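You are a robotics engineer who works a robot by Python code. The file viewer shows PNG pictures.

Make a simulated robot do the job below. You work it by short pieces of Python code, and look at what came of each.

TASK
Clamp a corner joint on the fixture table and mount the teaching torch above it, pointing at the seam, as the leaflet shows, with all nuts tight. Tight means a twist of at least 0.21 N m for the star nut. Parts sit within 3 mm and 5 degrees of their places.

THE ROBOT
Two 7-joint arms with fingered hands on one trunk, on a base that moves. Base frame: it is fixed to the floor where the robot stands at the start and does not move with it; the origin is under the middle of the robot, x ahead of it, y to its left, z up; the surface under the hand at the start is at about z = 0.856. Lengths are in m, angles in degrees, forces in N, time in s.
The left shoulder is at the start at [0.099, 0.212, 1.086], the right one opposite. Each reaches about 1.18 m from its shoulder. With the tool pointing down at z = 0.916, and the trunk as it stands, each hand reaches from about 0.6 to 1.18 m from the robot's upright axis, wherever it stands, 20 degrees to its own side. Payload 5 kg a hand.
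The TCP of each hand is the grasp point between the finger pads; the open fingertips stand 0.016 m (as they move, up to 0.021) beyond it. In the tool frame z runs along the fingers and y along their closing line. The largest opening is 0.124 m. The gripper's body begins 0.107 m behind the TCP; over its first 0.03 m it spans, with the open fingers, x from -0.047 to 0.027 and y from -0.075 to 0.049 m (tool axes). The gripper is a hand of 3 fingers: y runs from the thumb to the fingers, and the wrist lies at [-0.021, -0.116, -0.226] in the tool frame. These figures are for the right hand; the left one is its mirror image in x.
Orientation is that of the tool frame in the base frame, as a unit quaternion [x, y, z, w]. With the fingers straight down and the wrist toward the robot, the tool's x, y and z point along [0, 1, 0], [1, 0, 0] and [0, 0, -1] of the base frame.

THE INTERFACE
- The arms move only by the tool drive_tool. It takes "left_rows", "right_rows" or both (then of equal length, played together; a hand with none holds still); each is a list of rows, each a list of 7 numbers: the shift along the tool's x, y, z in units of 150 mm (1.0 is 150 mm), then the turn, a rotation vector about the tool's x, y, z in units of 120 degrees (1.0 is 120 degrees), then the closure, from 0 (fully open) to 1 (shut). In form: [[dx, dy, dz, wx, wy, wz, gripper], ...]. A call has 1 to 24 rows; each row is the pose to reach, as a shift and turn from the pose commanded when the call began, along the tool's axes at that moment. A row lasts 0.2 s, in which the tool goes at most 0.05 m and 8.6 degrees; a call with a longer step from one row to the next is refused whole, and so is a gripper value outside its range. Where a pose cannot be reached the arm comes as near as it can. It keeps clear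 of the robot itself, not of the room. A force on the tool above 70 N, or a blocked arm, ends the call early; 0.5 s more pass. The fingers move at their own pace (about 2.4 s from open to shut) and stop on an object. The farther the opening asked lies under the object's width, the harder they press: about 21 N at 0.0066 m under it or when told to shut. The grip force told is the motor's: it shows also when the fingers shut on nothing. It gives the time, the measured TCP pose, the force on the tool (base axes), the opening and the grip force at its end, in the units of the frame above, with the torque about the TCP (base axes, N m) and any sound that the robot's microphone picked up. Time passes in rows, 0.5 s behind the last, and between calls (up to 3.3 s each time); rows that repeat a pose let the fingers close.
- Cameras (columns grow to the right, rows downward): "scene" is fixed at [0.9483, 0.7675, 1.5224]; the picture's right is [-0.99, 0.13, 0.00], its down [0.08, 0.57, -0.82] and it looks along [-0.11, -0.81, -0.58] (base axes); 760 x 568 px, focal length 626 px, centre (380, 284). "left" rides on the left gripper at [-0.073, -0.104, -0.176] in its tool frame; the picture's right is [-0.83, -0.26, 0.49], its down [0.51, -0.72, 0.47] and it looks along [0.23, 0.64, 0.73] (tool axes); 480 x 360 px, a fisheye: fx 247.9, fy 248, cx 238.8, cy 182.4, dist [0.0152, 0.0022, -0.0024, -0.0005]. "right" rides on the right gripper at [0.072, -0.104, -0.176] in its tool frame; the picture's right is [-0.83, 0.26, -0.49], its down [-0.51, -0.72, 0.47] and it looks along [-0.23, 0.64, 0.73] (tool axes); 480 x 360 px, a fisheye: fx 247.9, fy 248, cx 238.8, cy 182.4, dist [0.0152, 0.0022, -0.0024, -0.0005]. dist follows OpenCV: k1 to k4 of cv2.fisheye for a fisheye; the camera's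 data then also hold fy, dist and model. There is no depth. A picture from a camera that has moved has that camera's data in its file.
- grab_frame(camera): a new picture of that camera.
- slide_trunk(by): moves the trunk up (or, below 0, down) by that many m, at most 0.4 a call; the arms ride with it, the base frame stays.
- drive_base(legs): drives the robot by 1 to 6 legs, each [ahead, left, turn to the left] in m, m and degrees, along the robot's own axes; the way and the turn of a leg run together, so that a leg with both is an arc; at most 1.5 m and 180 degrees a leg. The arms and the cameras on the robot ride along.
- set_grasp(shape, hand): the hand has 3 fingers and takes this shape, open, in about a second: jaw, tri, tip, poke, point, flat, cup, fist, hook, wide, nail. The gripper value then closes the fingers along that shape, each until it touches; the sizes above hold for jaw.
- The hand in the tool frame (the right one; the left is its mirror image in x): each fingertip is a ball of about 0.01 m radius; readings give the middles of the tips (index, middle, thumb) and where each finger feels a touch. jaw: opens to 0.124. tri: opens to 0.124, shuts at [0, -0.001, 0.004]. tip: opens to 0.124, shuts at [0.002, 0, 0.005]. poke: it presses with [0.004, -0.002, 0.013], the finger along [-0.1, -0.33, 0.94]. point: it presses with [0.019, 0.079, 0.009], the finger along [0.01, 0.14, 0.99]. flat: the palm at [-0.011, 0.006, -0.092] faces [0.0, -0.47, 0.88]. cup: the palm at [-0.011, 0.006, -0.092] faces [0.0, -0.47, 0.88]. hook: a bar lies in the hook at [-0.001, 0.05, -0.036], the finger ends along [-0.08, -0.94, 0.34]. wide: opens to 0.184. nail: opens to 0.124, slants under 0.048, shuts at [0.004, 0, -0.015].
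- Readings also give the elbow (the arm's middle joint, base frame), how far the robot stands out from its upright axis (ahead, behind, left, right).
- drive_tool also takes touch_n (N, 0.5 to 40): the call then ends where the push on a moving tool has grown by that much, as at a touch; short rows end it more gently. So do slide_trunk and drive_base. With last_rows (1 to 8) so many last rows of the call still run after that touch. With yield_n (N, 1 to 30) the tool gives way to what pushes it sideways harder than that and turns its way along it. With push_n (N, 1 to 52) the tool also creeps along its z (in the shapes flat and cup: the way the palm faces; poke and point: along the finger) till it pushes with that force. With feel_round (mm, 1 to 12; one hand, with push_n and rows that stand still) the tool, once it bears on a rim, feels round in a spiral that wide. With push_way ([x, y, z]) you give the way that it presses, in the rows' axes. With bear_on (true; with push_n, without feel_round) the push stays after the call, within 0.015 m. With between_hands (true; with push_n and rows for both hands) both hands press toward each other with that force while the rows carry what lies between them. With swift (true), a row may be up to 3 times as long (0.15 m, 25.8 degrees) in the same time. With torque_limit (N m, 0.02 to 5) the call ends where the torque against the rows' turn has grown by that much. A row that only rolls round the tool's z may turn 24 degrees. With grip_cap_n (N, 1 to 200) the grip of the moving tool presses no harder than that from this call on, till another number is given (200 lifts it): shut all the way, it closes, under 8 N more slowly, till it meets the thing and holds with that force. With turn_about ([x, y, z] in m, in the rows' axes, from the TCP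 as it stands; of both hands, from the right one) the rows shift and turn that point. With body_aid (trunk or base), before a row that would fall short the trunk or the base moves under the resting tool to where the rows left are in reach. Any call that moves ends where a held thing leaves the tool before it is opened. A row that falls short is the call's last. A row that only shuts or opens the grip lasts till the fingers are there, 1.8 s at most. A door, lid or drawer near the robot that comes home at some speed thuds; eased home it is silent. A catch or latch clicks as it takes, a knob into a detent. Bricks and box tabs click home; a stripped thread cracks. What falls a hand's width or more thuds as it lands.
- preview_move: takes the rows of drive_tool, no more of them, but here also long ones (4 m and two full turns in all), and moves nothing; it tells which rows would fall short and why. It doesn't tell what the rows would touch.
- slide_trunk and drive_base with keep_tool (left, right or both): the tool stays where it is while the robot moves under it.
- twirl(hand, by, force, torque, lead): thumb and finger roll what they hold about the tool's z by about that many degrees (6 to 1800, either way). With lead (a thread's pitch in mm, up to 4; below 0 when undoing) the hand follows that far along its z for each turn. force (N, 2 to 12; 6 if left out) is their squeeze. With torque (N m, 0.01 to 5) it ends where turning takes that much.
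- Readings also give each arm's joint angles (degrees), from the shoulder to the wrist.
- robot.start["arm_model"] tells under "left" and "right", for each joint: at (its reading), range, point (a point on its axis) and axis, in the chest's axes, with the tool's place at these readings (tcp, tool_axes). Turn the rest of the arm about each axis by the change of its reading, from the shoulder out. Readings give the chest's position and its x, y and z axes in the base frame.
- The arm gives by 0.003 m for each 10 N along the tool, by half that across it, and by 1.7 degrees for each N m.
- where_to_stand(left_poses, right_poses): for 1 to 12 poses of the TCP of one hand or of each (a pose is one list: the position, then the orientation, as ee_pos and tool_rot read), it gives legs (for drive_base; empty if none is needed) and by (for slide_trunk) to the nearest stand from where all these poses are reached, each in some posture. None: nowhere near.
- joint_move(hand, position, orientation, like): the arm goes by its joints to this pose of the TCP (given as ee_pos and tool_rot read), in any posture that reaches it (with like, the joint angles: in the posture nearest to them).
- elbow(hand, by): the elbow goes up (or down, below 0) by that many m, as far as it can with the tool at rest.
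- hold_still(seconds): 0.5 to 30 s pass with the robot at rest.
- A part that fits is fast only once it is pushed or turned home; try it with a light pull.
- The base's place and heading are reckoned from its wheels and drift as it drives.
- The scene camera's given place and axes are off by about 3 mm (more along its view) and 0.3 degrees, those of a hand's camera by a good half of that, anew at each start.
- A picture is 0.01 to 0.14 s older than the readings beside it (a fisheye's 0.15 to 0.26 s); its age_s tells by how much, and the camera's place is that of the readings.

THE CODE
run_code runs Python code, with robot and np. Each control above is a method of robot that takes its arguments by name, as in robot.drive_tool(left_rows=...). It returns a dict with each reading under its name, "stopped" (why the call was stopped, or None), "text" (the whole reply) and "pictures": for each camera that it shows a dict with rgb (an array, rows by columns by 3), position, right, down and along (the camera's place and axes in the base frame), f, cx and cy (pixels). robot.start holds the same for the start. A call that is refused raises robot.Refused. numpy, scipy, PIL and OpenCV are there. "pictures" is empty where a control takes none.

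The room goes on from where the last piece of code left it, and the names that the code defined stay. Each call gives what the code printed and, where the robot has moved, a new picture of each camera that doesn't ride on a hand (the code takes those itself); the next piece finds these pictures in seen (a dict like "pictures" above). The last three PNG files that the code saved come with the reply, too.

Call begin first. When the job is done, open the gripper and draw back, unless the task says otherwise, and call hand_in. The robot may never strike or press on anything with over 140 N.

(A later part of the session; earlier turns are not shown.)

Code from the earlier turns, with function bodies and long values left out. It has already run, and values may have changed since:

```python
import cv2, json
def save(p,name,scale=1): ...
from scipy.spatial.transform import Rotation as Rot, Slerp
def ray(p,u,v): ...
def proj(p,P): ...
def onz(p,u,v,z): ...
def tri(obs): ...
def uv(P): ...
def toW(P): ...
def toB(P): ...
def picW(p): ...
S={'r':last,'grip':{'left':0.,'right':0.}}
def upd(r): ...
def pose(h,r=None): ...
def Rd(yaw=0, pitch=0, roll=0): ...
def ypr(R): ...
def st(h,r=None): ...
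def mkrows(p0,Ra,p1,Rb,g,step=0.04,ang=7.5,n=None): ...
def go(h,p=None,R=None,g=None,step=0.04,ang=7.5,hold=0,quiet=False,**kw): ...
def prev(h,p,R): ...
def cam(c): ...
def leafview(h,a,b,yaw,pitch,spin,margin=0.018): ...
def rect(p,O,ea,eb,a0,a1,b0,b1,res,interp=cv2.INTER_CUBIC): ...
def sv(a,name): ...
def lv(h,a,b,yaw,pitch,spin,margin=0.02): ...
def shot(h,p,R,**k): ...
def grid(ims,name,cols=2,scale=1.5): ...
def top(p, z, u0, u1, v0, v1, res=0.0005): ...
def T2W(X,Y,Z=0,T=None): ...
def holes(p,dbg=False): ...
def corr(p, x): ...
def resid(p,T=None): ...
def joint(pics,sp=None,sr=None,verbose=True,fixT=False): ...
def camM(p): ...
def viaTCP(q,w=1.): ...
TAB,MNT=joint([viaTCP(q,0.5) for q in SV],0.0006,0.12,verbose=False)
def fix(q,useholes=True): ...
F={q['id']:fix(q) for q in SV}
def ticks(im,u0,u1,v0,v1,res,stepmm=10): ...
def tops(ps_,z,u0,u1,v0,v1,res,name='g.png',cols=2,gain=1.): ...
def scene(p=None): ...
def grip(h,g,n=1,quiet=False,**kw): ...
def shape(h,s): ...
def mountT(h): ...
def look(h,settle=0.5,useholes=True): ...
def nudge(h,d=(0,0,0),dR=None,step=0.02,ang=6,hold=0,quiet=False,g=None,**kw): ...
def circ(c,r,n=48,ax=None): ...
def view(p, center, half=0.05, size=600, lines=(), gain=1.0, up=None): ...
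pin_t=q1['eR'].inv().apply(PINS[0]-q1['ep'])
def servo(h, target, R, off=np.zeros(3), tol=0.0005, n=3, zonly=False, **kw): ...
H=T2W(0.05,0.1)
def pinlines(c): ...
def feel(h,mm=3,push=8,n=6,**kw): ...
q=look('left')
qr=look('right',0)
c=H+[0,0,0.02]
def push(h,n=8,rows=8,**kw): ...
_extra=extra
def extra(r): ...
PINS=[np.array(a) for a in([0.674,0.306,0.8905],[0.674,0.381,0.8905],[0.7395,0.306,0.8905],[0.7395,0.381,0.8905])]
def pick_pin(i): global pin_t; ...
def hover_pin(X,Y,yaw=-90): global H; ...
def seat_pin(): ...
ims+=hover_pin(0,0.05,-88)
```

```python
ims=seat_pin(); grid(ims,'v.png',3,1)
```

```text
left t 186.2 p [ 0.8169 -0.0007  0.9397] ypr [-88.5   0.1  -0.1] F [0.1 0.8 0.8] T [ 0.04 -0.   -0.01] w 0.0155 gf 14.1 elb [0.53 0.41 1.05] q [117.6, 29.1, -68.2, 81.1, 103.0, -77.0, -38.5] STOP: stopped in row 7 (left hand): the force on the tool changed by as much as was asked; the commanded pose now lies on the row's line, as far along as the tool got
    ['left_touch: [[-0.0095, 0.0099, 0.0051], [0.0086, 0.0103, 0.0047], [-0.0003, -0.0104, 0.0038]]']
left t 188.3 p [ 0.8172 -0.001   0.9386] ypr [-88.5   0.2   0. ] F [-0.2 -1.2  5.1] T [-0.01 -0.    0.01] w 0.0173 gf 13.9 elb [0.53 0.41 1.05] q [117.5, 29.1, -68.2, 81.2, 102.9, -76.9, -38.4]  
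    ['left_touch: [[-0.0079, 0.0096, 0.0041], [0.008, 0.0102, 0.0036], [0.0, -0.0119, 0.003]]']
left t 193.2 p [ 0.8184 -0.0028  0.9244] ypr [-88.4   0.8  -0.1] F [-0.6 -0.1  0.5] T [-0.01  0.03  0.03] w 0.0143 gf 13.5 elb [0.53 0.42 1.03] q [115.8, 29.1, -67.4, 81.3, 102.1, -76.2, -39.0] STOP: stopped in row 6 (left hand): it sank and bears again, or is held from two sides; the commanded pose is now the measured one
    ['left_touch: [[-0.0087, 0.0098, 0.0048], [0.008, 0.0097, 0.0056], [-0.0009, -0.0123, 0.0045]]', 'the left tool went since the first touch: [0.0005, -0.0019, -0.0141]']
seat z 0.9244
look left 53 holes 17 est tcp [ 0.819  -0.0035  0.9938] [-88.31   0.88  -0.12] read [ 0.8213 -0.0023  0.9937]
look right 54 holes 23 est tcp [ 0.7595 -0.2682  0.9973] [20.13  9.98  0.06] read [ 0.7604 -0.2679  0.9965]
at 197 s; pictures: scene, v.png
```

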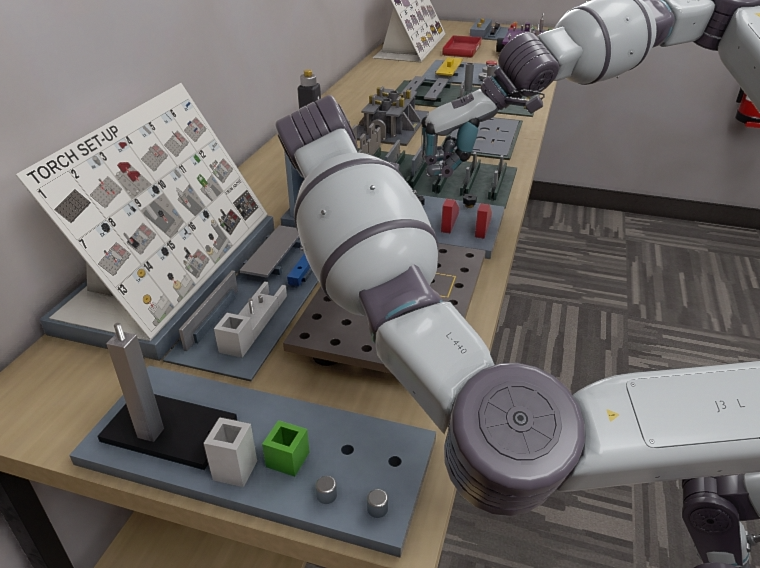

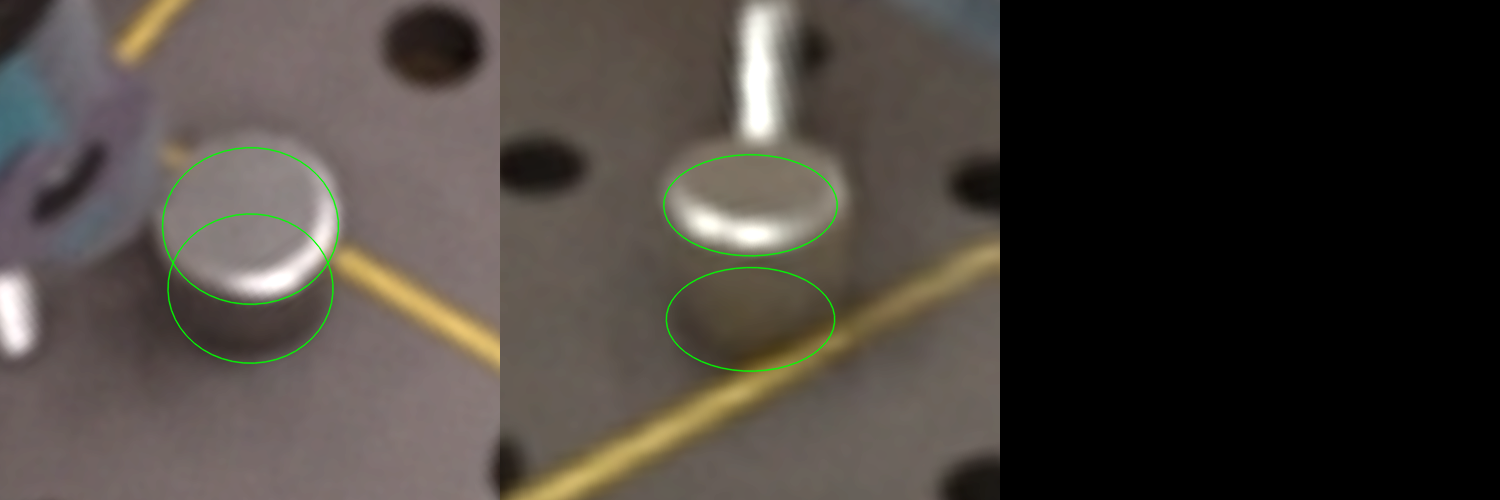

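```python
go('right',[0.72,-0.33,1.04],Rd(30,10),quiet=True)
ims=pick_pin(1); ims+=hover_pin(0.05,-0.1,-90); ims+=seat_pin(); grid(ims,'v.png',3,1)
```

```text
look left 55 holes 5 est tcp [0.6734 0.3799 0.925 ] [-89.87   0.2   -0.09] read [0.676  0.3804 0.9245]
   err mm [  0.6   1.9 -10. ] ang 0.26
look left 56 holes 4 est tcp [0.6734 0.3823 0.9163] [-89.78   0.16  -0.06] read [0.6757 0.3824 0.9163]
   err mm [ 0.6 -0.5 -1.3] ang 0.28
look left 57 holes 3 est tcp [0.6757 0.381  0.9145] [-90.38  -0.51   0.22] read [0.6777 0.3818 0.9137]
   err mm [-1.7  0.8  0.5] ang 0.67
left t 206.1 p [0.6773 0.3805 0.89  ] ypr [-90.3  -0.5   0.2] F [ 0.4 -0.6  0.5] T [-0.02  0.    0.01] w 0.0435 gf 0.0 elb [0.29 0.65 1.04] q [104.3, 69.4, -59.8, 97.4, 116.4, -84.1, -63.4]  
left t 208.0 p [0.6773 0.3805 0.8903] ypr [-90.3  -0.5   0.3] F [-0.  -0.4 -0.2] T [-0.   -0.02  0.  ] w 0.0151 gf 10.4 elb [0.29 0.65 1.04] q [104.3, 69.4, -59.8, 97.4, 116.4, -84.1, -63.4]  
   tips [[-0.0116, 0.0174, 0.0049], [0.0118, 0.0142, 0.0053], [0.0, -0.02, 0.0033]] ['left_touch: [[-0.0083, 0.0115, 0.0057], [0.0071, 0.009, 0.0048], [-0.0019, -0.0121, 0.0037]]']
look left 58 holes 1 est tcp [0.6767 0.3803 0.8899] [-90.27  -0.51   0.25] read [0.6773 0.3805 0.8902]
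pin_t [-0.0027 -0.0007 -0.0006]
left t 211.3 p [0.676  0.3811 0.9941] ypr [-90.3  -0.5   0.3] F [-1.  -0.4 -1.2] T [-0.    0.01  0.02] w 0.0149 gf 13.7 elb [0.31 0.64 1.06] q [111.0, 67.3, -55.6, 95.7, 118.4, -92.6, -57.3]  
    ['left_touch: [[-0.0089, 0.0113, 0.005], [0.0057, 0.009, 0.0052], [-0.0019, -0.012, 0.0039]]']
look left 59 holes 6 est tcp [0.6744 0.3801 0.9939] [-90.28  -0.46   0.25] read [0.6759 0.3813 0.9936]
look left 60 holes 5 est tcp [ 0.672  -0.0509  0.9931] [-89.62   0.4   -0.11] read [ 0.6741 -0.0493  0.9928]
   err mm [ -2.5  -3.7 -45.7] ang 0.56
look left 61 holes 2 est tcp [ 0.6709 -0.0559  0.951 ] [-90.21  -0.13  -0.3 ] read [ 0.6714 -0.0556  0.9508]
   err mm [-1.4  1.3 -3.6] ang 0.38
look left 62 holes 2 est tcp [ 0.6697 -0.056   0.9479] [-90.13   0.18   0.28] read [ 0.6703 -0.0557  0.9476]
   err mm [-0.2  1.4 -0.5] ang 0.36
look left 63 holes 2 est tcp [ 0.6697 -0.0535  0.9466] [-89.79   0.02  -0.02] read [ 0.6702 -0.0535  0.9468]
   err mm [-0.2 -1.1  0.7] ang 0.22
left t 223.6 p [ 0.6704 -0.0533  0.9259] ypr [-89.7   0.1   0.1] F [ 3.4  1.7 -0.7] T [-0.02 -0.08  0.03] w 0.0142 gf 13.7 elb [0.51 0.45 1.03] q [114.7, 33.4, -68.9, 106.0, 97.2, -71.8, -19.8] STOP: stopped in row 14 (left hand): the force on the tool changed by as much as was asked; the commanded pose now lies on the row's line, as far along as the tool got
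    ['left_touch: [[-0.0092, 0.011, 0.004], [0.0064, 0.0095, 0.005], [-0.0014, -0.0121, 0.0041]]']
seat z 0.9259
look left 64 holes 5 est tcp [ 0.6667 -0.0561  0.9977] [-89.78   0.05  -0.03] read [ 0.6684 -0.0561  0.9969]
look right 65 holes 19 est tcp [ 0.7202 -0.3315  1.0414] [29.92 10.1   0.09] read [ 0.721  -0.3319  1.0415]
at 227 s; pictures: scene, v.png
```

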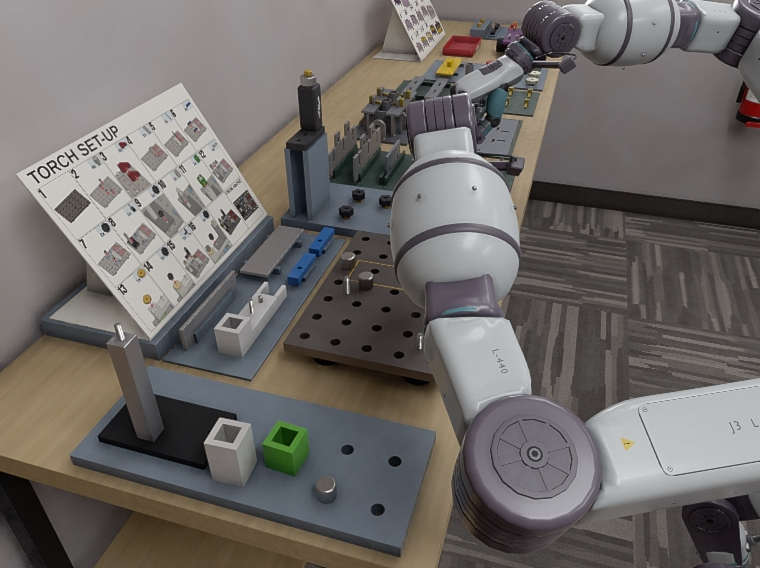

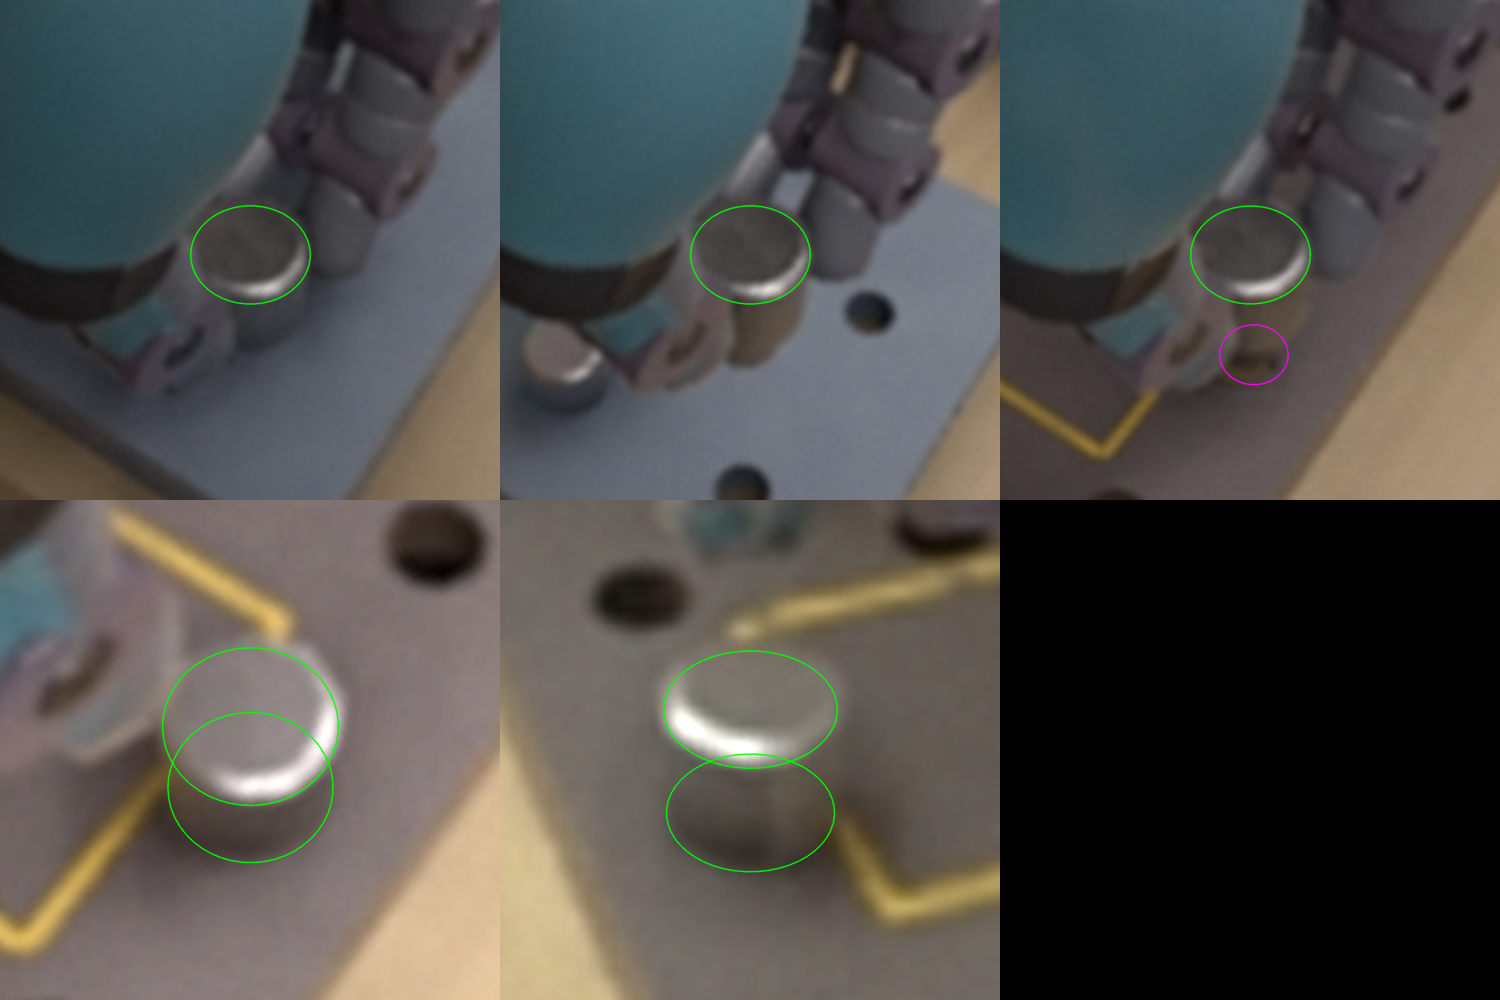

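```python
def servo(h,target,R,off=np.zeros(3),tol=0.0006,n=3,atol=0.6,ztol=0.002,useholes=True,**kw):
    for i in range(n+1):
        q=look(h,useholes=useholes); e=np.array(target)-(q['ep']+q['eR'].apply(off)); dR=R*q['eR'].inv(); a=np.degrees(dR.magnitude())
        print('   err mm',(e*1e3).round(1),'ang',a.round(2))
        if (np.linalg.norm(e[:2])<tol and abs(e[2])<ztol and a<atol) or i==n: return q
        dR=Rot.from_rotvec(dR.as_rotvec()*(0 if a<atol*0.8 else 0.7 if a<1.2 else 1))
        d=(np.array(target)-(dR*q['eR']).apply(off))-q['ep']
        d=np.where(abs(d)<0.004,0.7*d,d)
        nudge(h,d,dR=dR,quiet=True,**kw)
ims=pick_pin(3); ims+=hover_pin(0,-0.05,-92); ims+=seat_pin(); grid(ims,'v.png',3,1)
```

```text
look left 66 holes 10 est tcp [0.7432 0.3812 0.9237] [-90.43  -0.4   -0.05] read [0.7455 0.3822 0.923 ]
   err mm [-3.7  0.6 -8.7] ang 0.59
look left 67 holes 9 est tcp [0.7396 0.3816 0.9149] [-89.93  -0.03   0.1 ] read [0.7407 0.3816 0.9141]
   err mm [-0.1  0.2  0.1] ang 0.13
left t 235.1 p [0.7415 0.3831 0.8891] ypr [-89.8  -0.1   0.1] F [-0.5 -0.1 -0.2] T [-0.04  0.01 -0.04] w 0.0451 gf 0.0 elb [0.34 0.62 1.03] q [105.5, 61.7, -58.7, 86.2, 113.5, -87.8, -65.9]  
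left t 238.3 p [0.7396 0.3824 0.8888] ypr [-89.9  -0.1   0.1] F [-0.1  0.4  0.5] T [-0.02 -0.05 -0.03] w 0.0156 gf 13.5 elb [0.34 0.62 1.03] q [105.5, 61.7, -58.7, 86.4, 113.6, -87.7, -65.8]  
   tips [[-0.0117, 0.0168, 0.0055], [0.0122, 0.016, 0.0049], [-0.0004, -0.0186, 0.0032]] ['left_touch: [[-0.0076, 0.0113, 0.0051], [0.0078, 0.0095, 0.0042], [-0.0015, -0.0108, 0.0029]]']
look left 68 holes 7 est tcp [0.7383 0.3827 0.8894] [-89.9   -0.06   0.11] read [0.7395 0.3825 0.8888]
pin_t [ 0.0012  0.0017 -0.0011]
left t 241.9 p [0.7398 0.3822 0.9936] ypr [-89.9  -0.1   0.1] F [-0.1 -0.4 -1.7] T [ 0.   -0.01  0.  ] w 0.0163 gf 14.3 elb [0.36 0.61 1.06] q [114.6, 60.2, -57.8, 84.4, 115.9, -95.3, -60.6]  
    ['left_touch: [[-0.0088, 0.0106, 0.0057], [0.0086, 0.0097, 0.0037], [-0.0012, -0.0111, 0.0035]]']
look left 69 holes 12 est tcp [0.7383 0.3823 0.9939] [-89.91  -0.03   0.08] read [0.7399 0.3822 0.9935]
look left 70 holes 9 est tcp [ 0.7168 -0.0037  0.9925] [-91.74  -0.09  -0.  ] read [ 0.7195 -0.003   0.9926]
   err mm [ -1.6   1.8 -45.6] ang 0.28
look left 71 holes 9 est tcp [0.7156 0.0002 0.948 ] [-91.73   0.04   0.13] read [0.7169 0.0007 0.9467]
   err mm [-0.3 -2.1 -1.1] ang 0.3
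look left 72 holes 9 est tcp [ 0.715  -0.0012  0.9475] [-91.73   0.02   0.15] read [ 0.7179 -0.0015  0.9474]
   err mm [ 0.3 -0.7 -0.6] ang 0.31
left t 252.4 p [ 0.717  -0.0003  0.9388] ypr [-91.9  -0.    0.1] F [0.  0.2 0.9] T [ 0.03 -0.01 -0.03] w 0.0154 gf 13.9 elb [0.5  0.46 1.03] q [114.5, 35.4, -66.1, 98.9, 101.9, -76.4, -30.5] STOP: stopped in row 8 (left hand): the force on the tool changed by as much as was asked; the commanded pose now lies on the row's line, as far along as the tool got
    ['left_touch: [[-0.0084, 0.0105, 0.0055], [0.0077, 0.0103, 0.0039], [-0.0009, -0.0108, 0.003]]']
left t 254.7 p [ 0.717  -0.0005  0.9384] ypr [-91.9  -0.1   0.2] F [ 1.4 -0.9  5.3] T [0.03 0.01 0.04] w 0.0155 gf 13.9 elb [0.51 0.46 1.03] q [114.4, 35.4, -66.0, 98.9, 101.8, -76.3, -30.5]  
    ['left_touch: [[-0.008, 0.0111, 0.0051], [0.008, 0.0095, 0.0035], [-0.0018, -0.0114, 0.0027]]']
left t 259.4 p [ 0.7177 -0.0014  0.9247] ypr [-91.7   2.    0.5] F [-0.1  0.5  1.1] T [ 0.02 -0.01  0.  ] w 0.0152 gf 13.9 elb [0.5  0.47 1.01] q [112.0, 35.9, -65.0, 99.4, 101.3, -74.4, -31.7] STOP: stopped in row 6 (left hand): it sank and bears again, or is held from two sides; the commanded pose is now the measured one
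    ['left_touch: [[-0.0096, 0.0107, 0.0039], [0.0082, 0.0094, 0.004], [-0.0009, -0.0106, 0.0041]]', 'the left tool went since the first touch: [0.0007, -0.0018, -0.0144]']
seat z 0.9247
look left 73 holes 11 est tcp [ 0.7175 -0.0022  0.9937] [-91.67   2.05   0.41] read [ 0.7197 -0.0024  0.994 ]
look right 74 holes 22 est tcp [ 0.7204 -0.3314  1.0413] [29.93 10.12  0.1 ] read [ 0.7211 -0.332   1.0415]
at 263 s; pictures: scene, v.png
```

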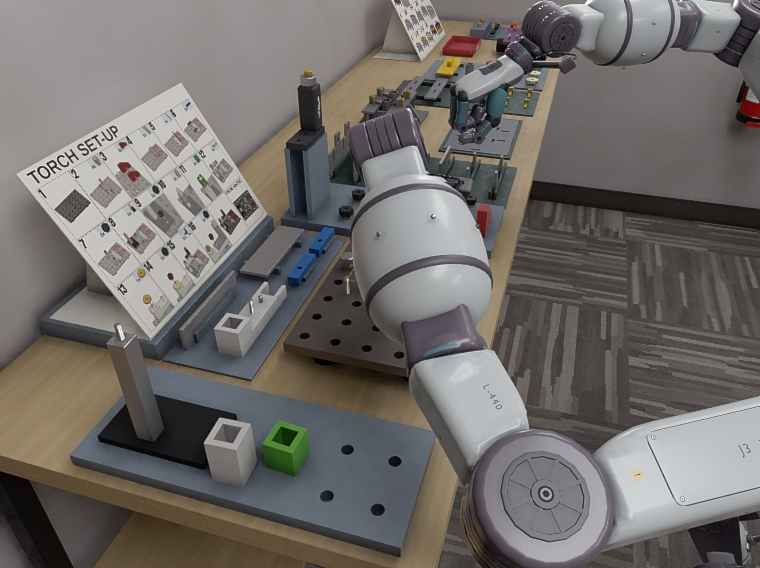

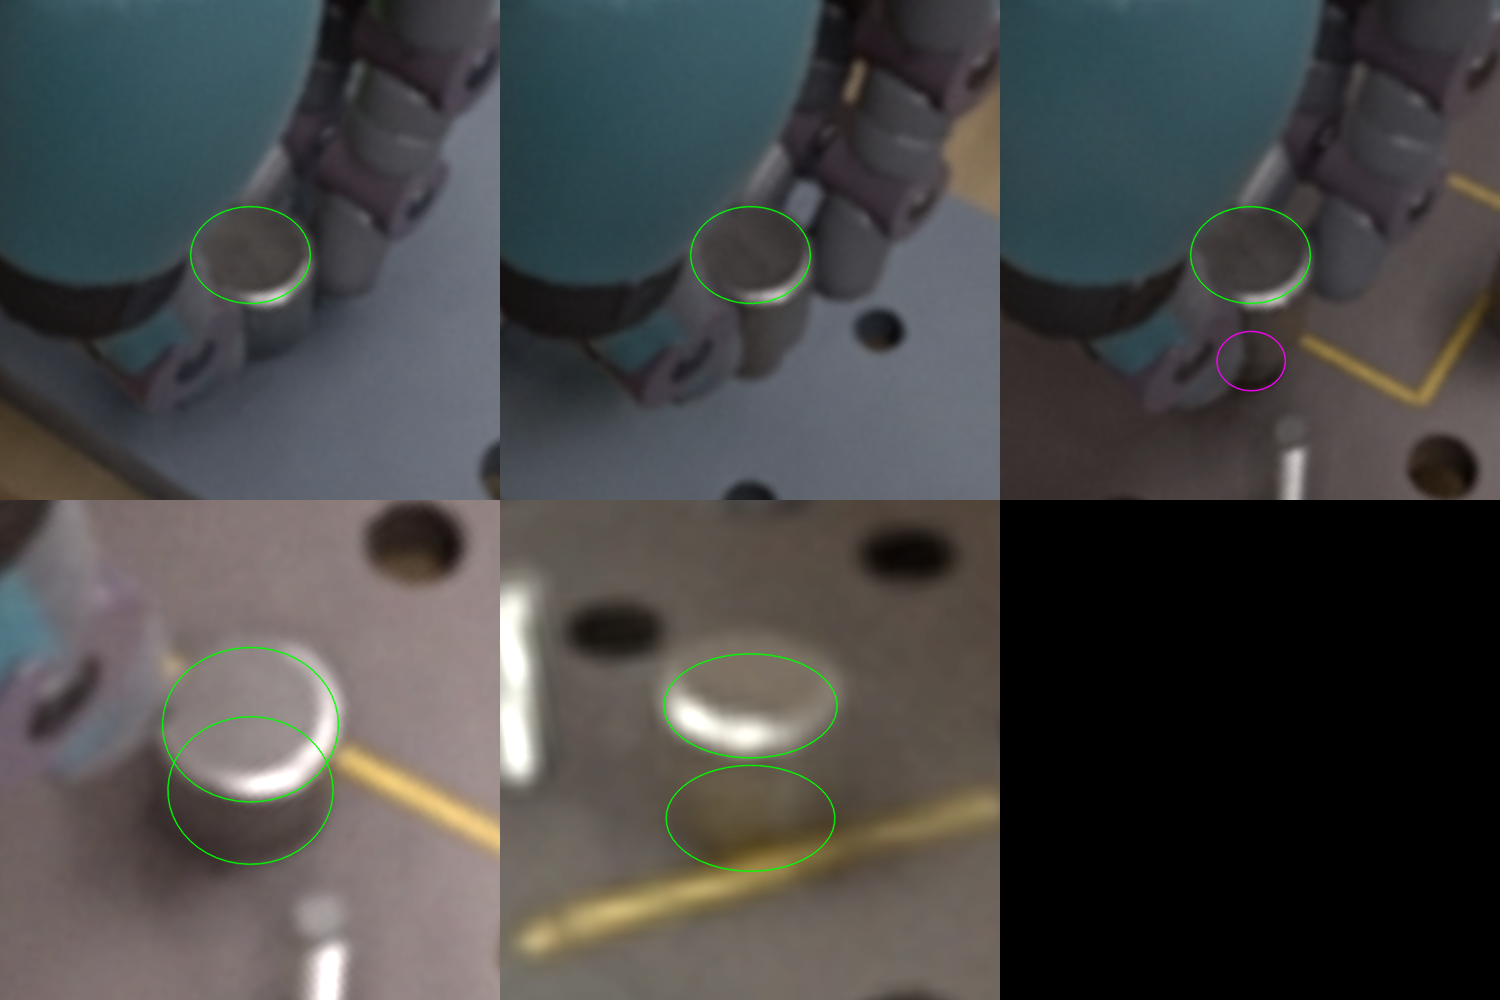

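```python
OCC={(0,1),(0,-1),(1,2),(1,-2)}
_holes=holes
def holes(p):
    h=_holes(p); return h[[ (int(round(a[0]/.05)),int(round(a[1]/.05))) not in OCC for a in h]] if len(h) else h
nudge('left',[0,0,0.04],quiet=True)
go('left',[0.72,0.17,1.05],Rd(-40,10),quiet=True); shape('left','fist')
go('right',[0.76,-0.40,1.0],Rd(0,0),quiet=True); a=look('right')
go('right',[0.70,-0.33,1.02],Rd(-10,0),quiet=True); b=look('right')
go('right',[0.66,-0.44,1.0],Rd(10,5),quiet=True); c=look('right')
tops([F[21],a,b,c,F[37],F[74]],0.919,0.64,0.80,-0.40,-0.24,0.0003,cols=3)
```

```text
look right 75 holes 5 est tcp [ 0.76   -0.4002  0.9971] [ 0.07 -0.11 -0.21] read [ 0.7609 -0.4001  0.9975]
look right 76 holes 11 est tcp [ 0.7013 -0.3298  1.0186] [-10.23  -0.1    0.23] read [ 0.7012 -0.3297  1.0201]
look right 77 holes 20 est tcp [ 0.6599 -0.4363  1.0013] [10.11  5.25 -0.18] read [ 0.6593 -0.4369  1.0021]
at 273 s; pictures: scene, g.png
```

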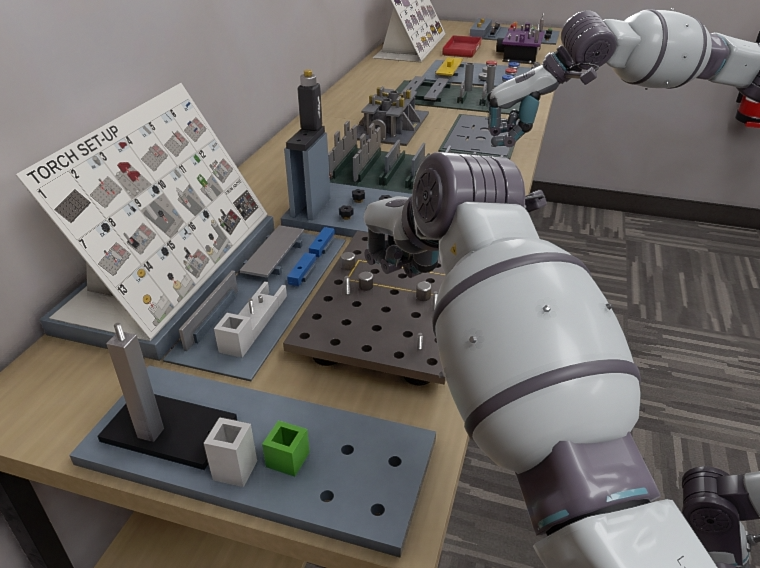

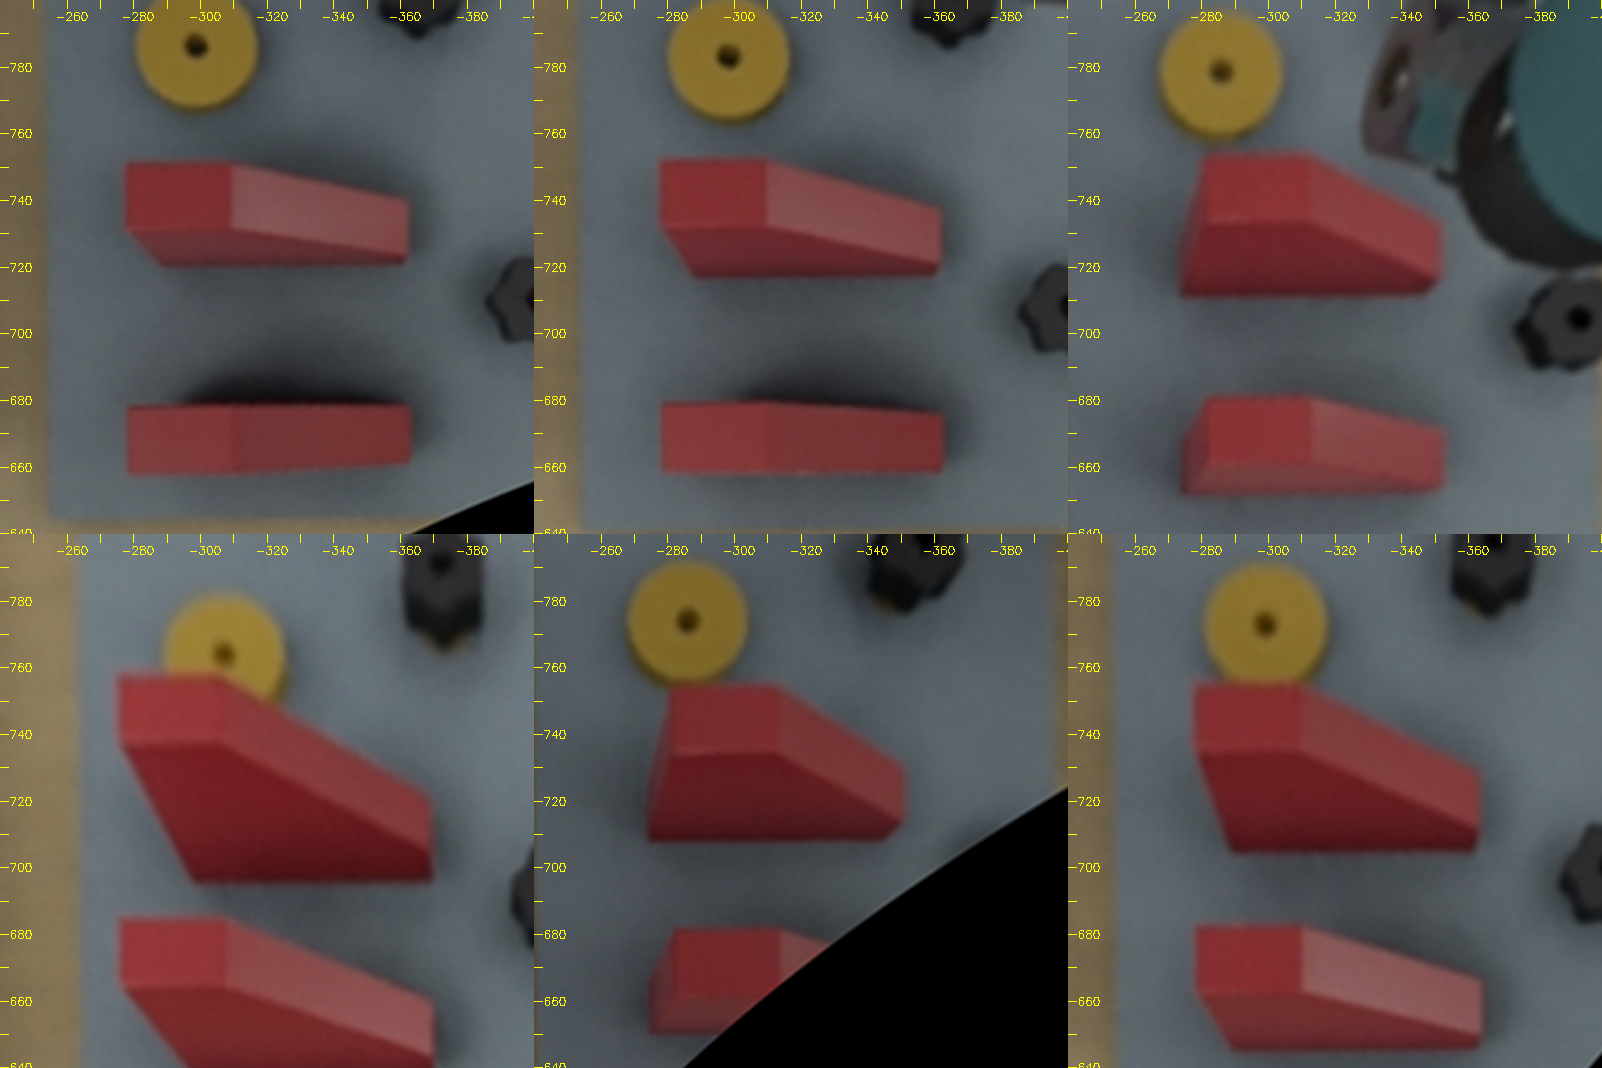

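```python
LAY={}
def topV(p,z,u0,u1,v0,v1,res):
    return dict(p=p,z=z,u1=u1,v1=v1,res=res)
def tops(ps_,z,u0,u1,v0,v1,res,name='g.png',cols=2,gain=1.,lines=()):
    ims=[]
    for p in ps_:
        im=ticks(np.clip(top(p,z,u0,u1,v0,v1,res)*float(gain),0,255).astype(np.uint8),u0,u1,v0,v1,res)
        o=p['position']; cols_=[(0,255,0),(255,0,255),(0,255,255),(255,255,0),(255,80,0)]
        for i,L in enumerate(lines):
            for seg in (L if isinstance(L,list) else [L]):
                seg=np.atleast_2d(seg); Q=o+(seg-o)*((z-o[2])/(seg[:,2]-o[2]))[:,None]
                m=np.c_[(v1-Q[:,1])/res,(u1-Q[:,0])/res]
                if len(m)==1: cv2.drawMarker(im,tuple(int(round(v)) for v in m[0]),cols_[i%5],cv2.MARKER_CROSS,9,1)
                else: cv2.polylines(im,[np.round(m*16).astype(np.int32)],False,cols_[i%5],1,cv2.LINE_AA,4)
        ims.append(im)
    grid(ims,name,cols,1)
    LAY[name]=dict(kind='top',ps=ps_,z=z,u1=u1,v1=v1,res=res,cols=cols,H=ims[0].shape[0],W=ims[0].shape[1])
def views(ps_,center,half=0.05,size=500,lines=(),name='v.png',cols=3,gain=1.,up=None):
    Vs=[view(p,center,half,size,lines,gain,up) for p in ps_]; grid(Vs,name,min(cols,len(Vs)),1)
    LAY[name]=dict(kind='view',ps=Vs,cols=min(cols,len(Vs)),H=size,W=size)
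def obs(x,y,name):
    L=LAY[name]; k=int(y//L['H'])*L['cols']+int(x//L['W']); x%=L['W']; y%=L['H']; p=L['ps'][k]
    if L['kind']=='top': return (p,*proj(p,np.array([L['u1']-y*L['res'],L['v1']-x*L['res'],L['z']])))
    return (p,x,y)
def pk(*xy,name='g.png'):
    o=[obs(x,y,name) for x,y in xy]; X,_=tri(o); e=[]
    for p,a,b in o:
        c,d=ray(p,a,b); e.append(round(float(np.linalg.norm(np.cross(X-c,d))*1e3),1))
    print(X,'miss mm',e); return X
def pz(x,y,z,name='g.png'):
    return onz(*obs(x,y,name),z)
tops([F[21],F[75],F[76],F[77],F[37],F[74]],0.919,0.64,0.80,-0.40,-0.24,0.0003,cols=3)
pk((126,162),(660,159),(1204,154),(118,674),(672,684),(1195,682))
pk((126,229),(660,226),(1202,223),(119,745),(671,753),(1195,752))
pk((232,228),(766,226),(1311,221),(224,742),(779,751),(1301,750))
pk((162,266),(694,278),(1180,296),(194,883),(648,842),(1230,852))
pk((407,200),(941,208),(1440,224),(431,797),(903,766),(1480,771))
pk((403,264),(936,275),(1424,294),(432,883),(888,840),(1475,852))
print('near one')
pk((127,405),(662,402),(1207,397),(120,918),(675,929),(1196,926))
pk((128,473),(662,471),(1205,465),(122,988),(1197,994))
pk((411,404),(944,414),(1444,430),(433,999),(1481,978))
```

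```text
[ 0.7487 -0.2798  0.9289] miss mm [0.2, 0.2, 0.4, 0.1, 0.1, 0.4]
[ 0.7296 -0.2795  0.9274] miss mm [0.1, 0.1, 0.5, 0.1, 0.4, 0.3]
[ 0.7293 -0.3105  0.9289] miss mm [0.1, 0.2, 0.2, 0.2, 0.3, 0.4]
[ 0.7291 -0.28    0.8683] miss mm [0.3, 0.3, 0.6, 0.3, 0.2, 0.3]
[ 0.7493 -0.3667  0.8825] miss mm [0.5, 0.3, 0.7, 0.1, 0.1, 0.7]
[ 0.7296 -0.3667  0.8686] miss mm [0.1, 0.4, 0.9, 0.6, 0.8, 0.2]
near one
[ 0.6784 -0.2804  0.9292] miss mm [0.2, 0.1, 0.2, 0.1, 0.3, 0.2]
[ 0.6589 -0.2802  0.9277] miss mm [0.2, 0.3, 0.4, 0.3, 0.3]
[ 0.679  -0.3675  0.8837] miss mm [0.2, 0.5, 0.6, 0.2, 0.3]
at 273 s; pictures: g.png
```

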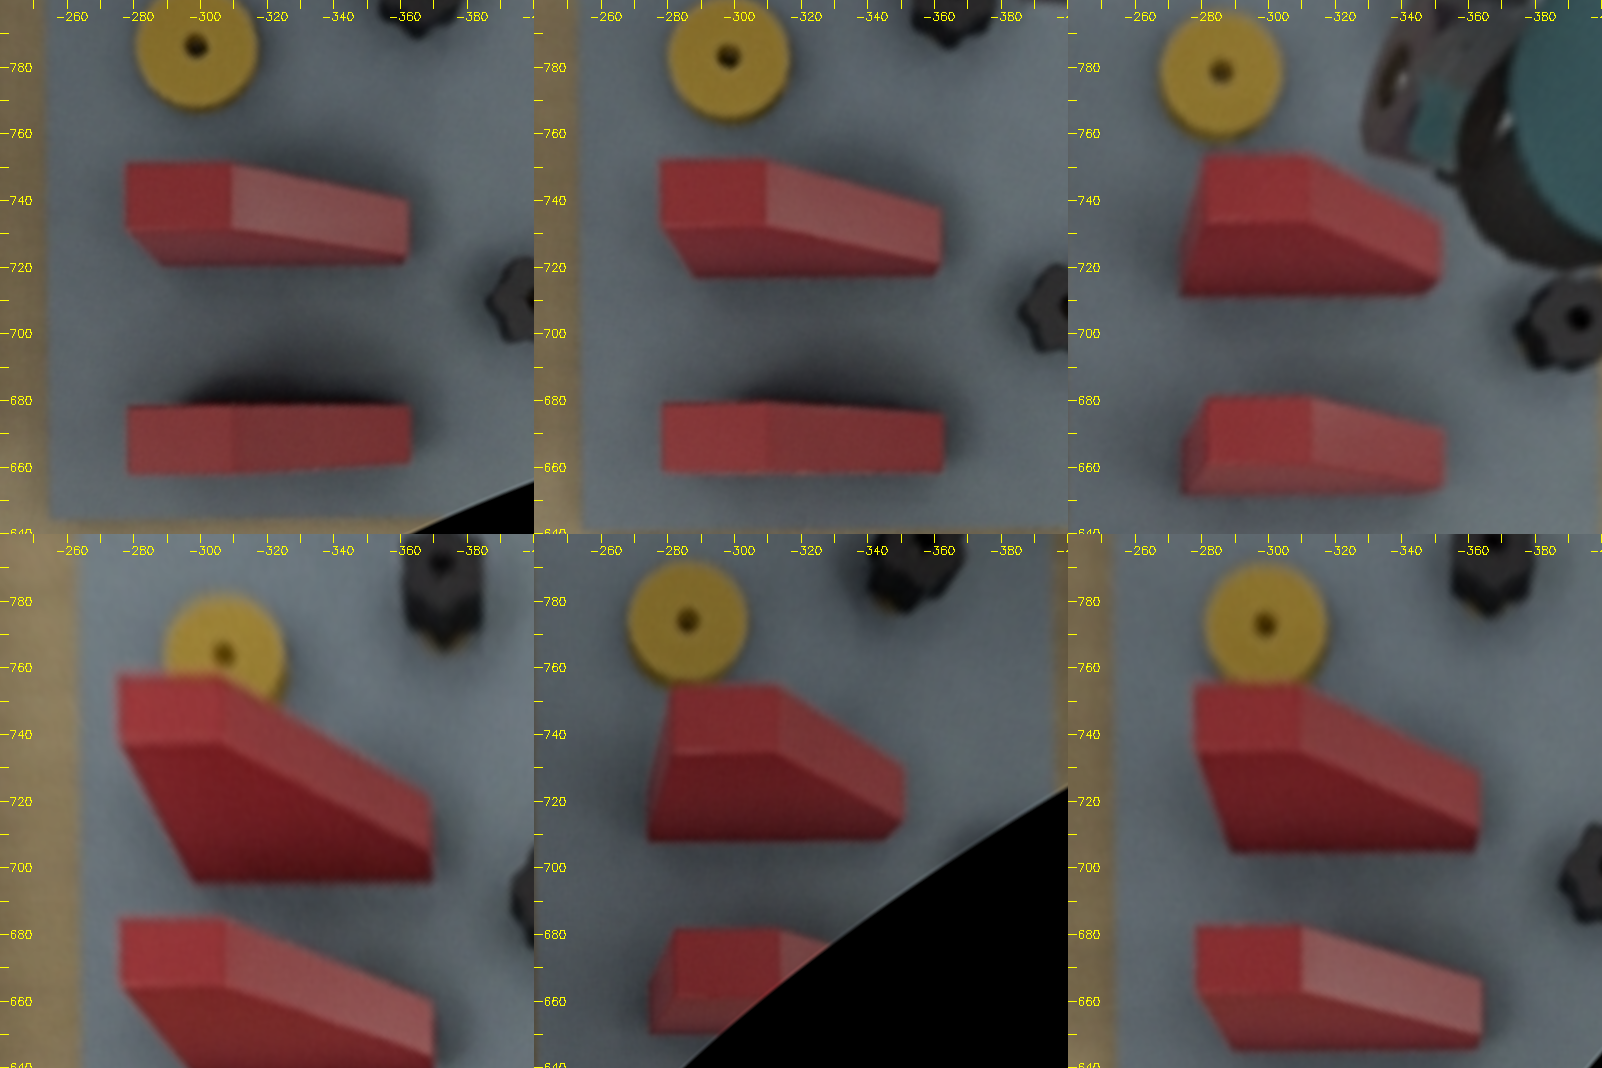

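```python
def prism(prof,y0,y1):
    prof=np.array(prof,float); a=np.c_[prof[:,0],np.full(len(prof),y0),prof[:,1]]; b=a.copy(); b[:,1]=y1
    return [np.r_[a,a[:1]],np.r_[b,b[:1]]]+[np.array([a[i],b[i]]) for i in range(len(a))]
def box(x0,x1,y0,y1,z0,z1): return prism([(x0,z0),(x1,z0),(x1,z1),(x0,z1)],y0,y1)
def RT(yaw=0): return Rot.from_euler('z',TAB['yaw']-90+yaw,degrees=True)   # table axes (X right, Y far) in W
def place(L,P): return [P[0]+P[1].apply(s) for s in L]
def held(q,P): return (q['eR'].inv().apply(P[0]-q['ep']),q['eR'].inv()*P[1])
def world(q,Hd): return (q['ep']+q['eR'].apply(Hd[0]),q['eR']*Hd[1])
def W2T(P): return RT().inv().apply(np.asarray(P)-TAB['c'])
def rel(P): print('   in table frame mm',(W2T(P[0])*1e3).round(1),'xyz deg',(RT().inv()*P[1]).as_euler('xyz',degrees=True).round(2))
RED=prism([(0,0),(.087,0),(.087,.015),(.030,.06),(0,.06)],-.01,.01)
Pfar=(np.array([0.7392,-0.2798,0.8685]),RT(0)); Pnear=(np.array([0.6687,-0.2803,0.8685]),RT(0))
nudge('right',[0,0,0.03],quiet=True)
shape('right','tri')
G=Pfar[0]+Pfar[1].apply([0.025,0,0.0535])
go('right',G+[0,0,0.07],Rd(0.4),g=0.72,hold=3)
q=servo('right',G+[0,0,0.032],Rd(0.4),tol=0.0008)
ql=look('left',0)
views([q,ql,scene()],G-[0,0,0.01],0.08,500,[place(RED,Pfar),place(RED,Pnear)])
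```

```text
right t 277.0 p [ 0.7381 -0.3077  0.9927] ypr [ 0.5 -0.1  0.2] F [-1.  -0.3 -0.3] T [-0.01 -0.   -0.03] w 0.0356 gf 0.0 elb [ 0.29 -0.6   1.29] q [-3.8, 120.7, 42.6, 115.7, 80.5, -54.6, 56.1]  
look right 78 holes 16 est tcp [ 0.7383 -0.3063  0.9919] [ 0.52 -0.09  0.4 ] read [ 0.7383 -0.3076  0.9927]
   err mm [  1.1   1.5 -37.9] ang 0.43
look right 79 holes 13 est tcp [ 0.7393 -0.3045  0.9535] [ 0.54 -0.03  0.38] read [ 0.7389 -0.3048  0.9537]
   err mm [ 0.1 -0.3  0.5] ang 0.41
look left 80 holes 24 est tcp [0.7185 0.1694 1.0463] [-39.74  10.15  -0.23] read [0.7204 0.1692 1.0468]
at 279 s; pictures: scene, v.png
```

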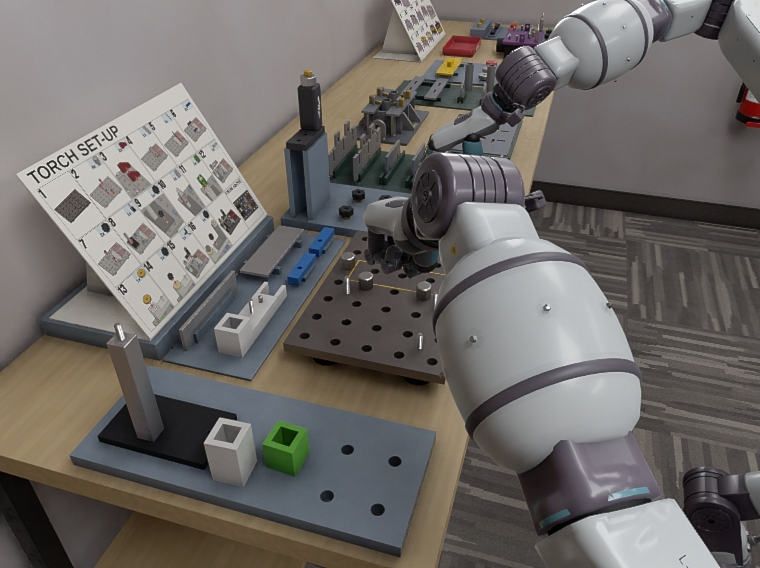

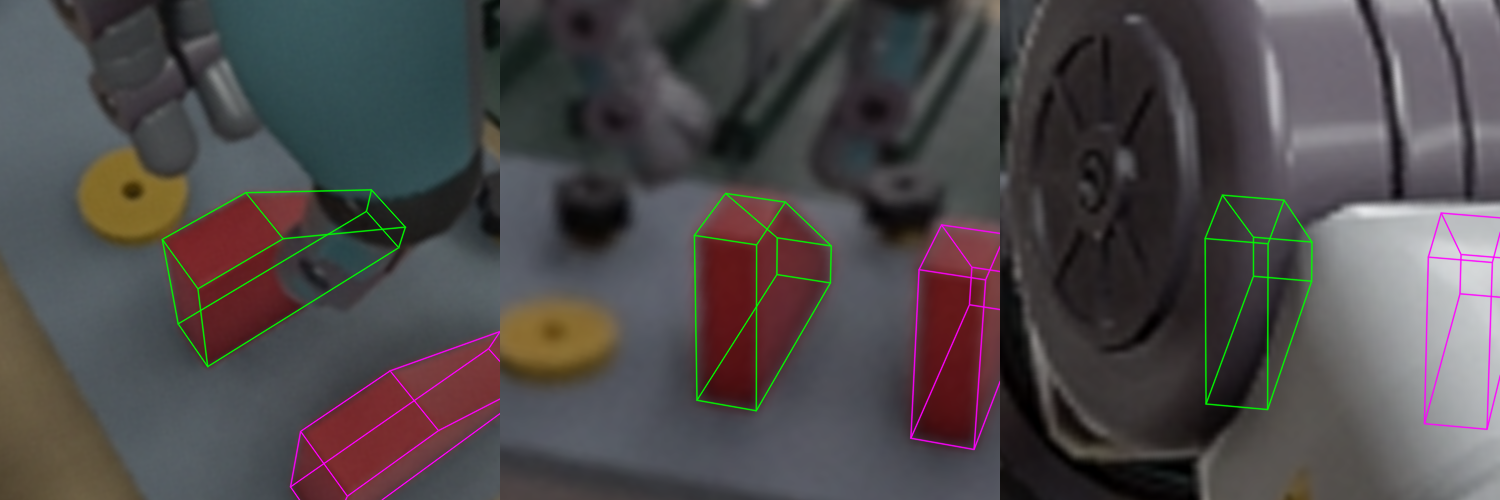

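```python
r=nudge('right',G-q['ep'],step=0.004,touch_n=4)
assert not r['stopped']
grip('right',1.0,4,grip_cap_n=21)
q1=look('right'); Hd=held(q1,Pfar)
nudge('right',[0,0,0.024],step=0.003)
nudge('right',[0,0,0.07],step=0.015)
q2=look('right'); ql=look('left',0); Pn=world(q2,Hd)
PEG=[circ([x,0,-0.014],0.007) for x in(.025,.075)]
grid([view(q1,G-[0,0,0.02],0.08,500,[place(RED,Pfar)]),view(q2,Pn[0]+[0,-0.03,0.02],0.08,500,[place(RED,Pn),place(PEG,Pn)]),view(ql,Pn[0]+[0,-0.03,0.02],0.08,500,[place(RED,Pn),place(PEG,Pn)])],'v.png',3,1)
save(q2,'r.png',2)
```

```text
right t 281.4 p [ 0.7374 -0.3071  0.9219] ypr [ 0.5 -0.1  0.2] F [-1.   0.4 -0.2] T [-0.02  0.04  0.01] w 0.0365 gf 0.0 elb [ 0.3  -0.61  1.27] q [-8.8, 120.6, 39.7, 117.4, 72.1, -50.0, 62.0]  
right t 283.4 p [ 0.7378 -0.307   0.9217] ypr [0.6 0.  0.3] F [ 1.6 -0.1  0.1] T [-0.02 -0.03  0.03] w 0.0159 gf 21.2 elb [ 0.3  -0.61  1.27] q [-8.8, 120.6, 39.7, 117.4, 72.0, -49.9, 62.1]  
   tips [[0.0133, 0.0154, 0.0049], [-0.0123, 0.0145, 0.0049], [0.0001, -0.0191, 0.003]] ['right_touch: [[0.013, 0.0086, 0.0053], [-0.0119, 0.0071, 0.0042], [-0.0004, -0.0115, 0.0029]]']
look right 81 holes 14 est tcp [ 0.7385 -0.307   0.9212] [0.56 0.1  0.37] read [ 0.7378 -0.307   0.9217]
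right t 286.2 p [ 0.7374 -0.3057  0.9462] ypr [ 0.5 -0.1  0.2] F [-0.4  0.1 -2. ] T [ 0.04 -0.01  0.01] w 0.0153 gf 20.8 elb [ 0.29 -0.61  1.28] q [-6.6, 120.6, 40.2, 117.2, 75.0, -51.3, 60.1]  
    ['right_touch: [[0.0127, 0.0079, 0.0053], [-0.0115, 0.0081, 0.0048], [-0.0004, -0.0124, 0.0029]]']
right t 287.6 p [ 0.7385 -0.3069  1.0191] ypr [ 0.5 -0.1  0.5] F [-0.   0.1 -2.6] T [-0.01 -0.   -0.01] w 0.0153 gf 20.5 elb [ 0.28 -0.61  1.3 ] q [-1.8, 121.1, 42.9, 114.9, 83.3, -55.8, 54.3]  
    ['right_touch: [[0.0129, 0.0079, 0.0051], [-0.0123, 0.0083, 0.0052], [-0.0002, -0.0122, 0.0028]]']
look right 82 holes 17 est tcp [ 0.738  -0.3065  1.0159] [ 0.5  -0.07  0.47] read [ 0.7371 -0.3058  1.0161]
look left 83 holes 24 est tcp [0.7188 0.1693 1.046 ] [-39.72  10.14  -0.25] read [0.7204 0.1705 1.046 ]
at 288 s; pictures: scene, v.png, r.png
```

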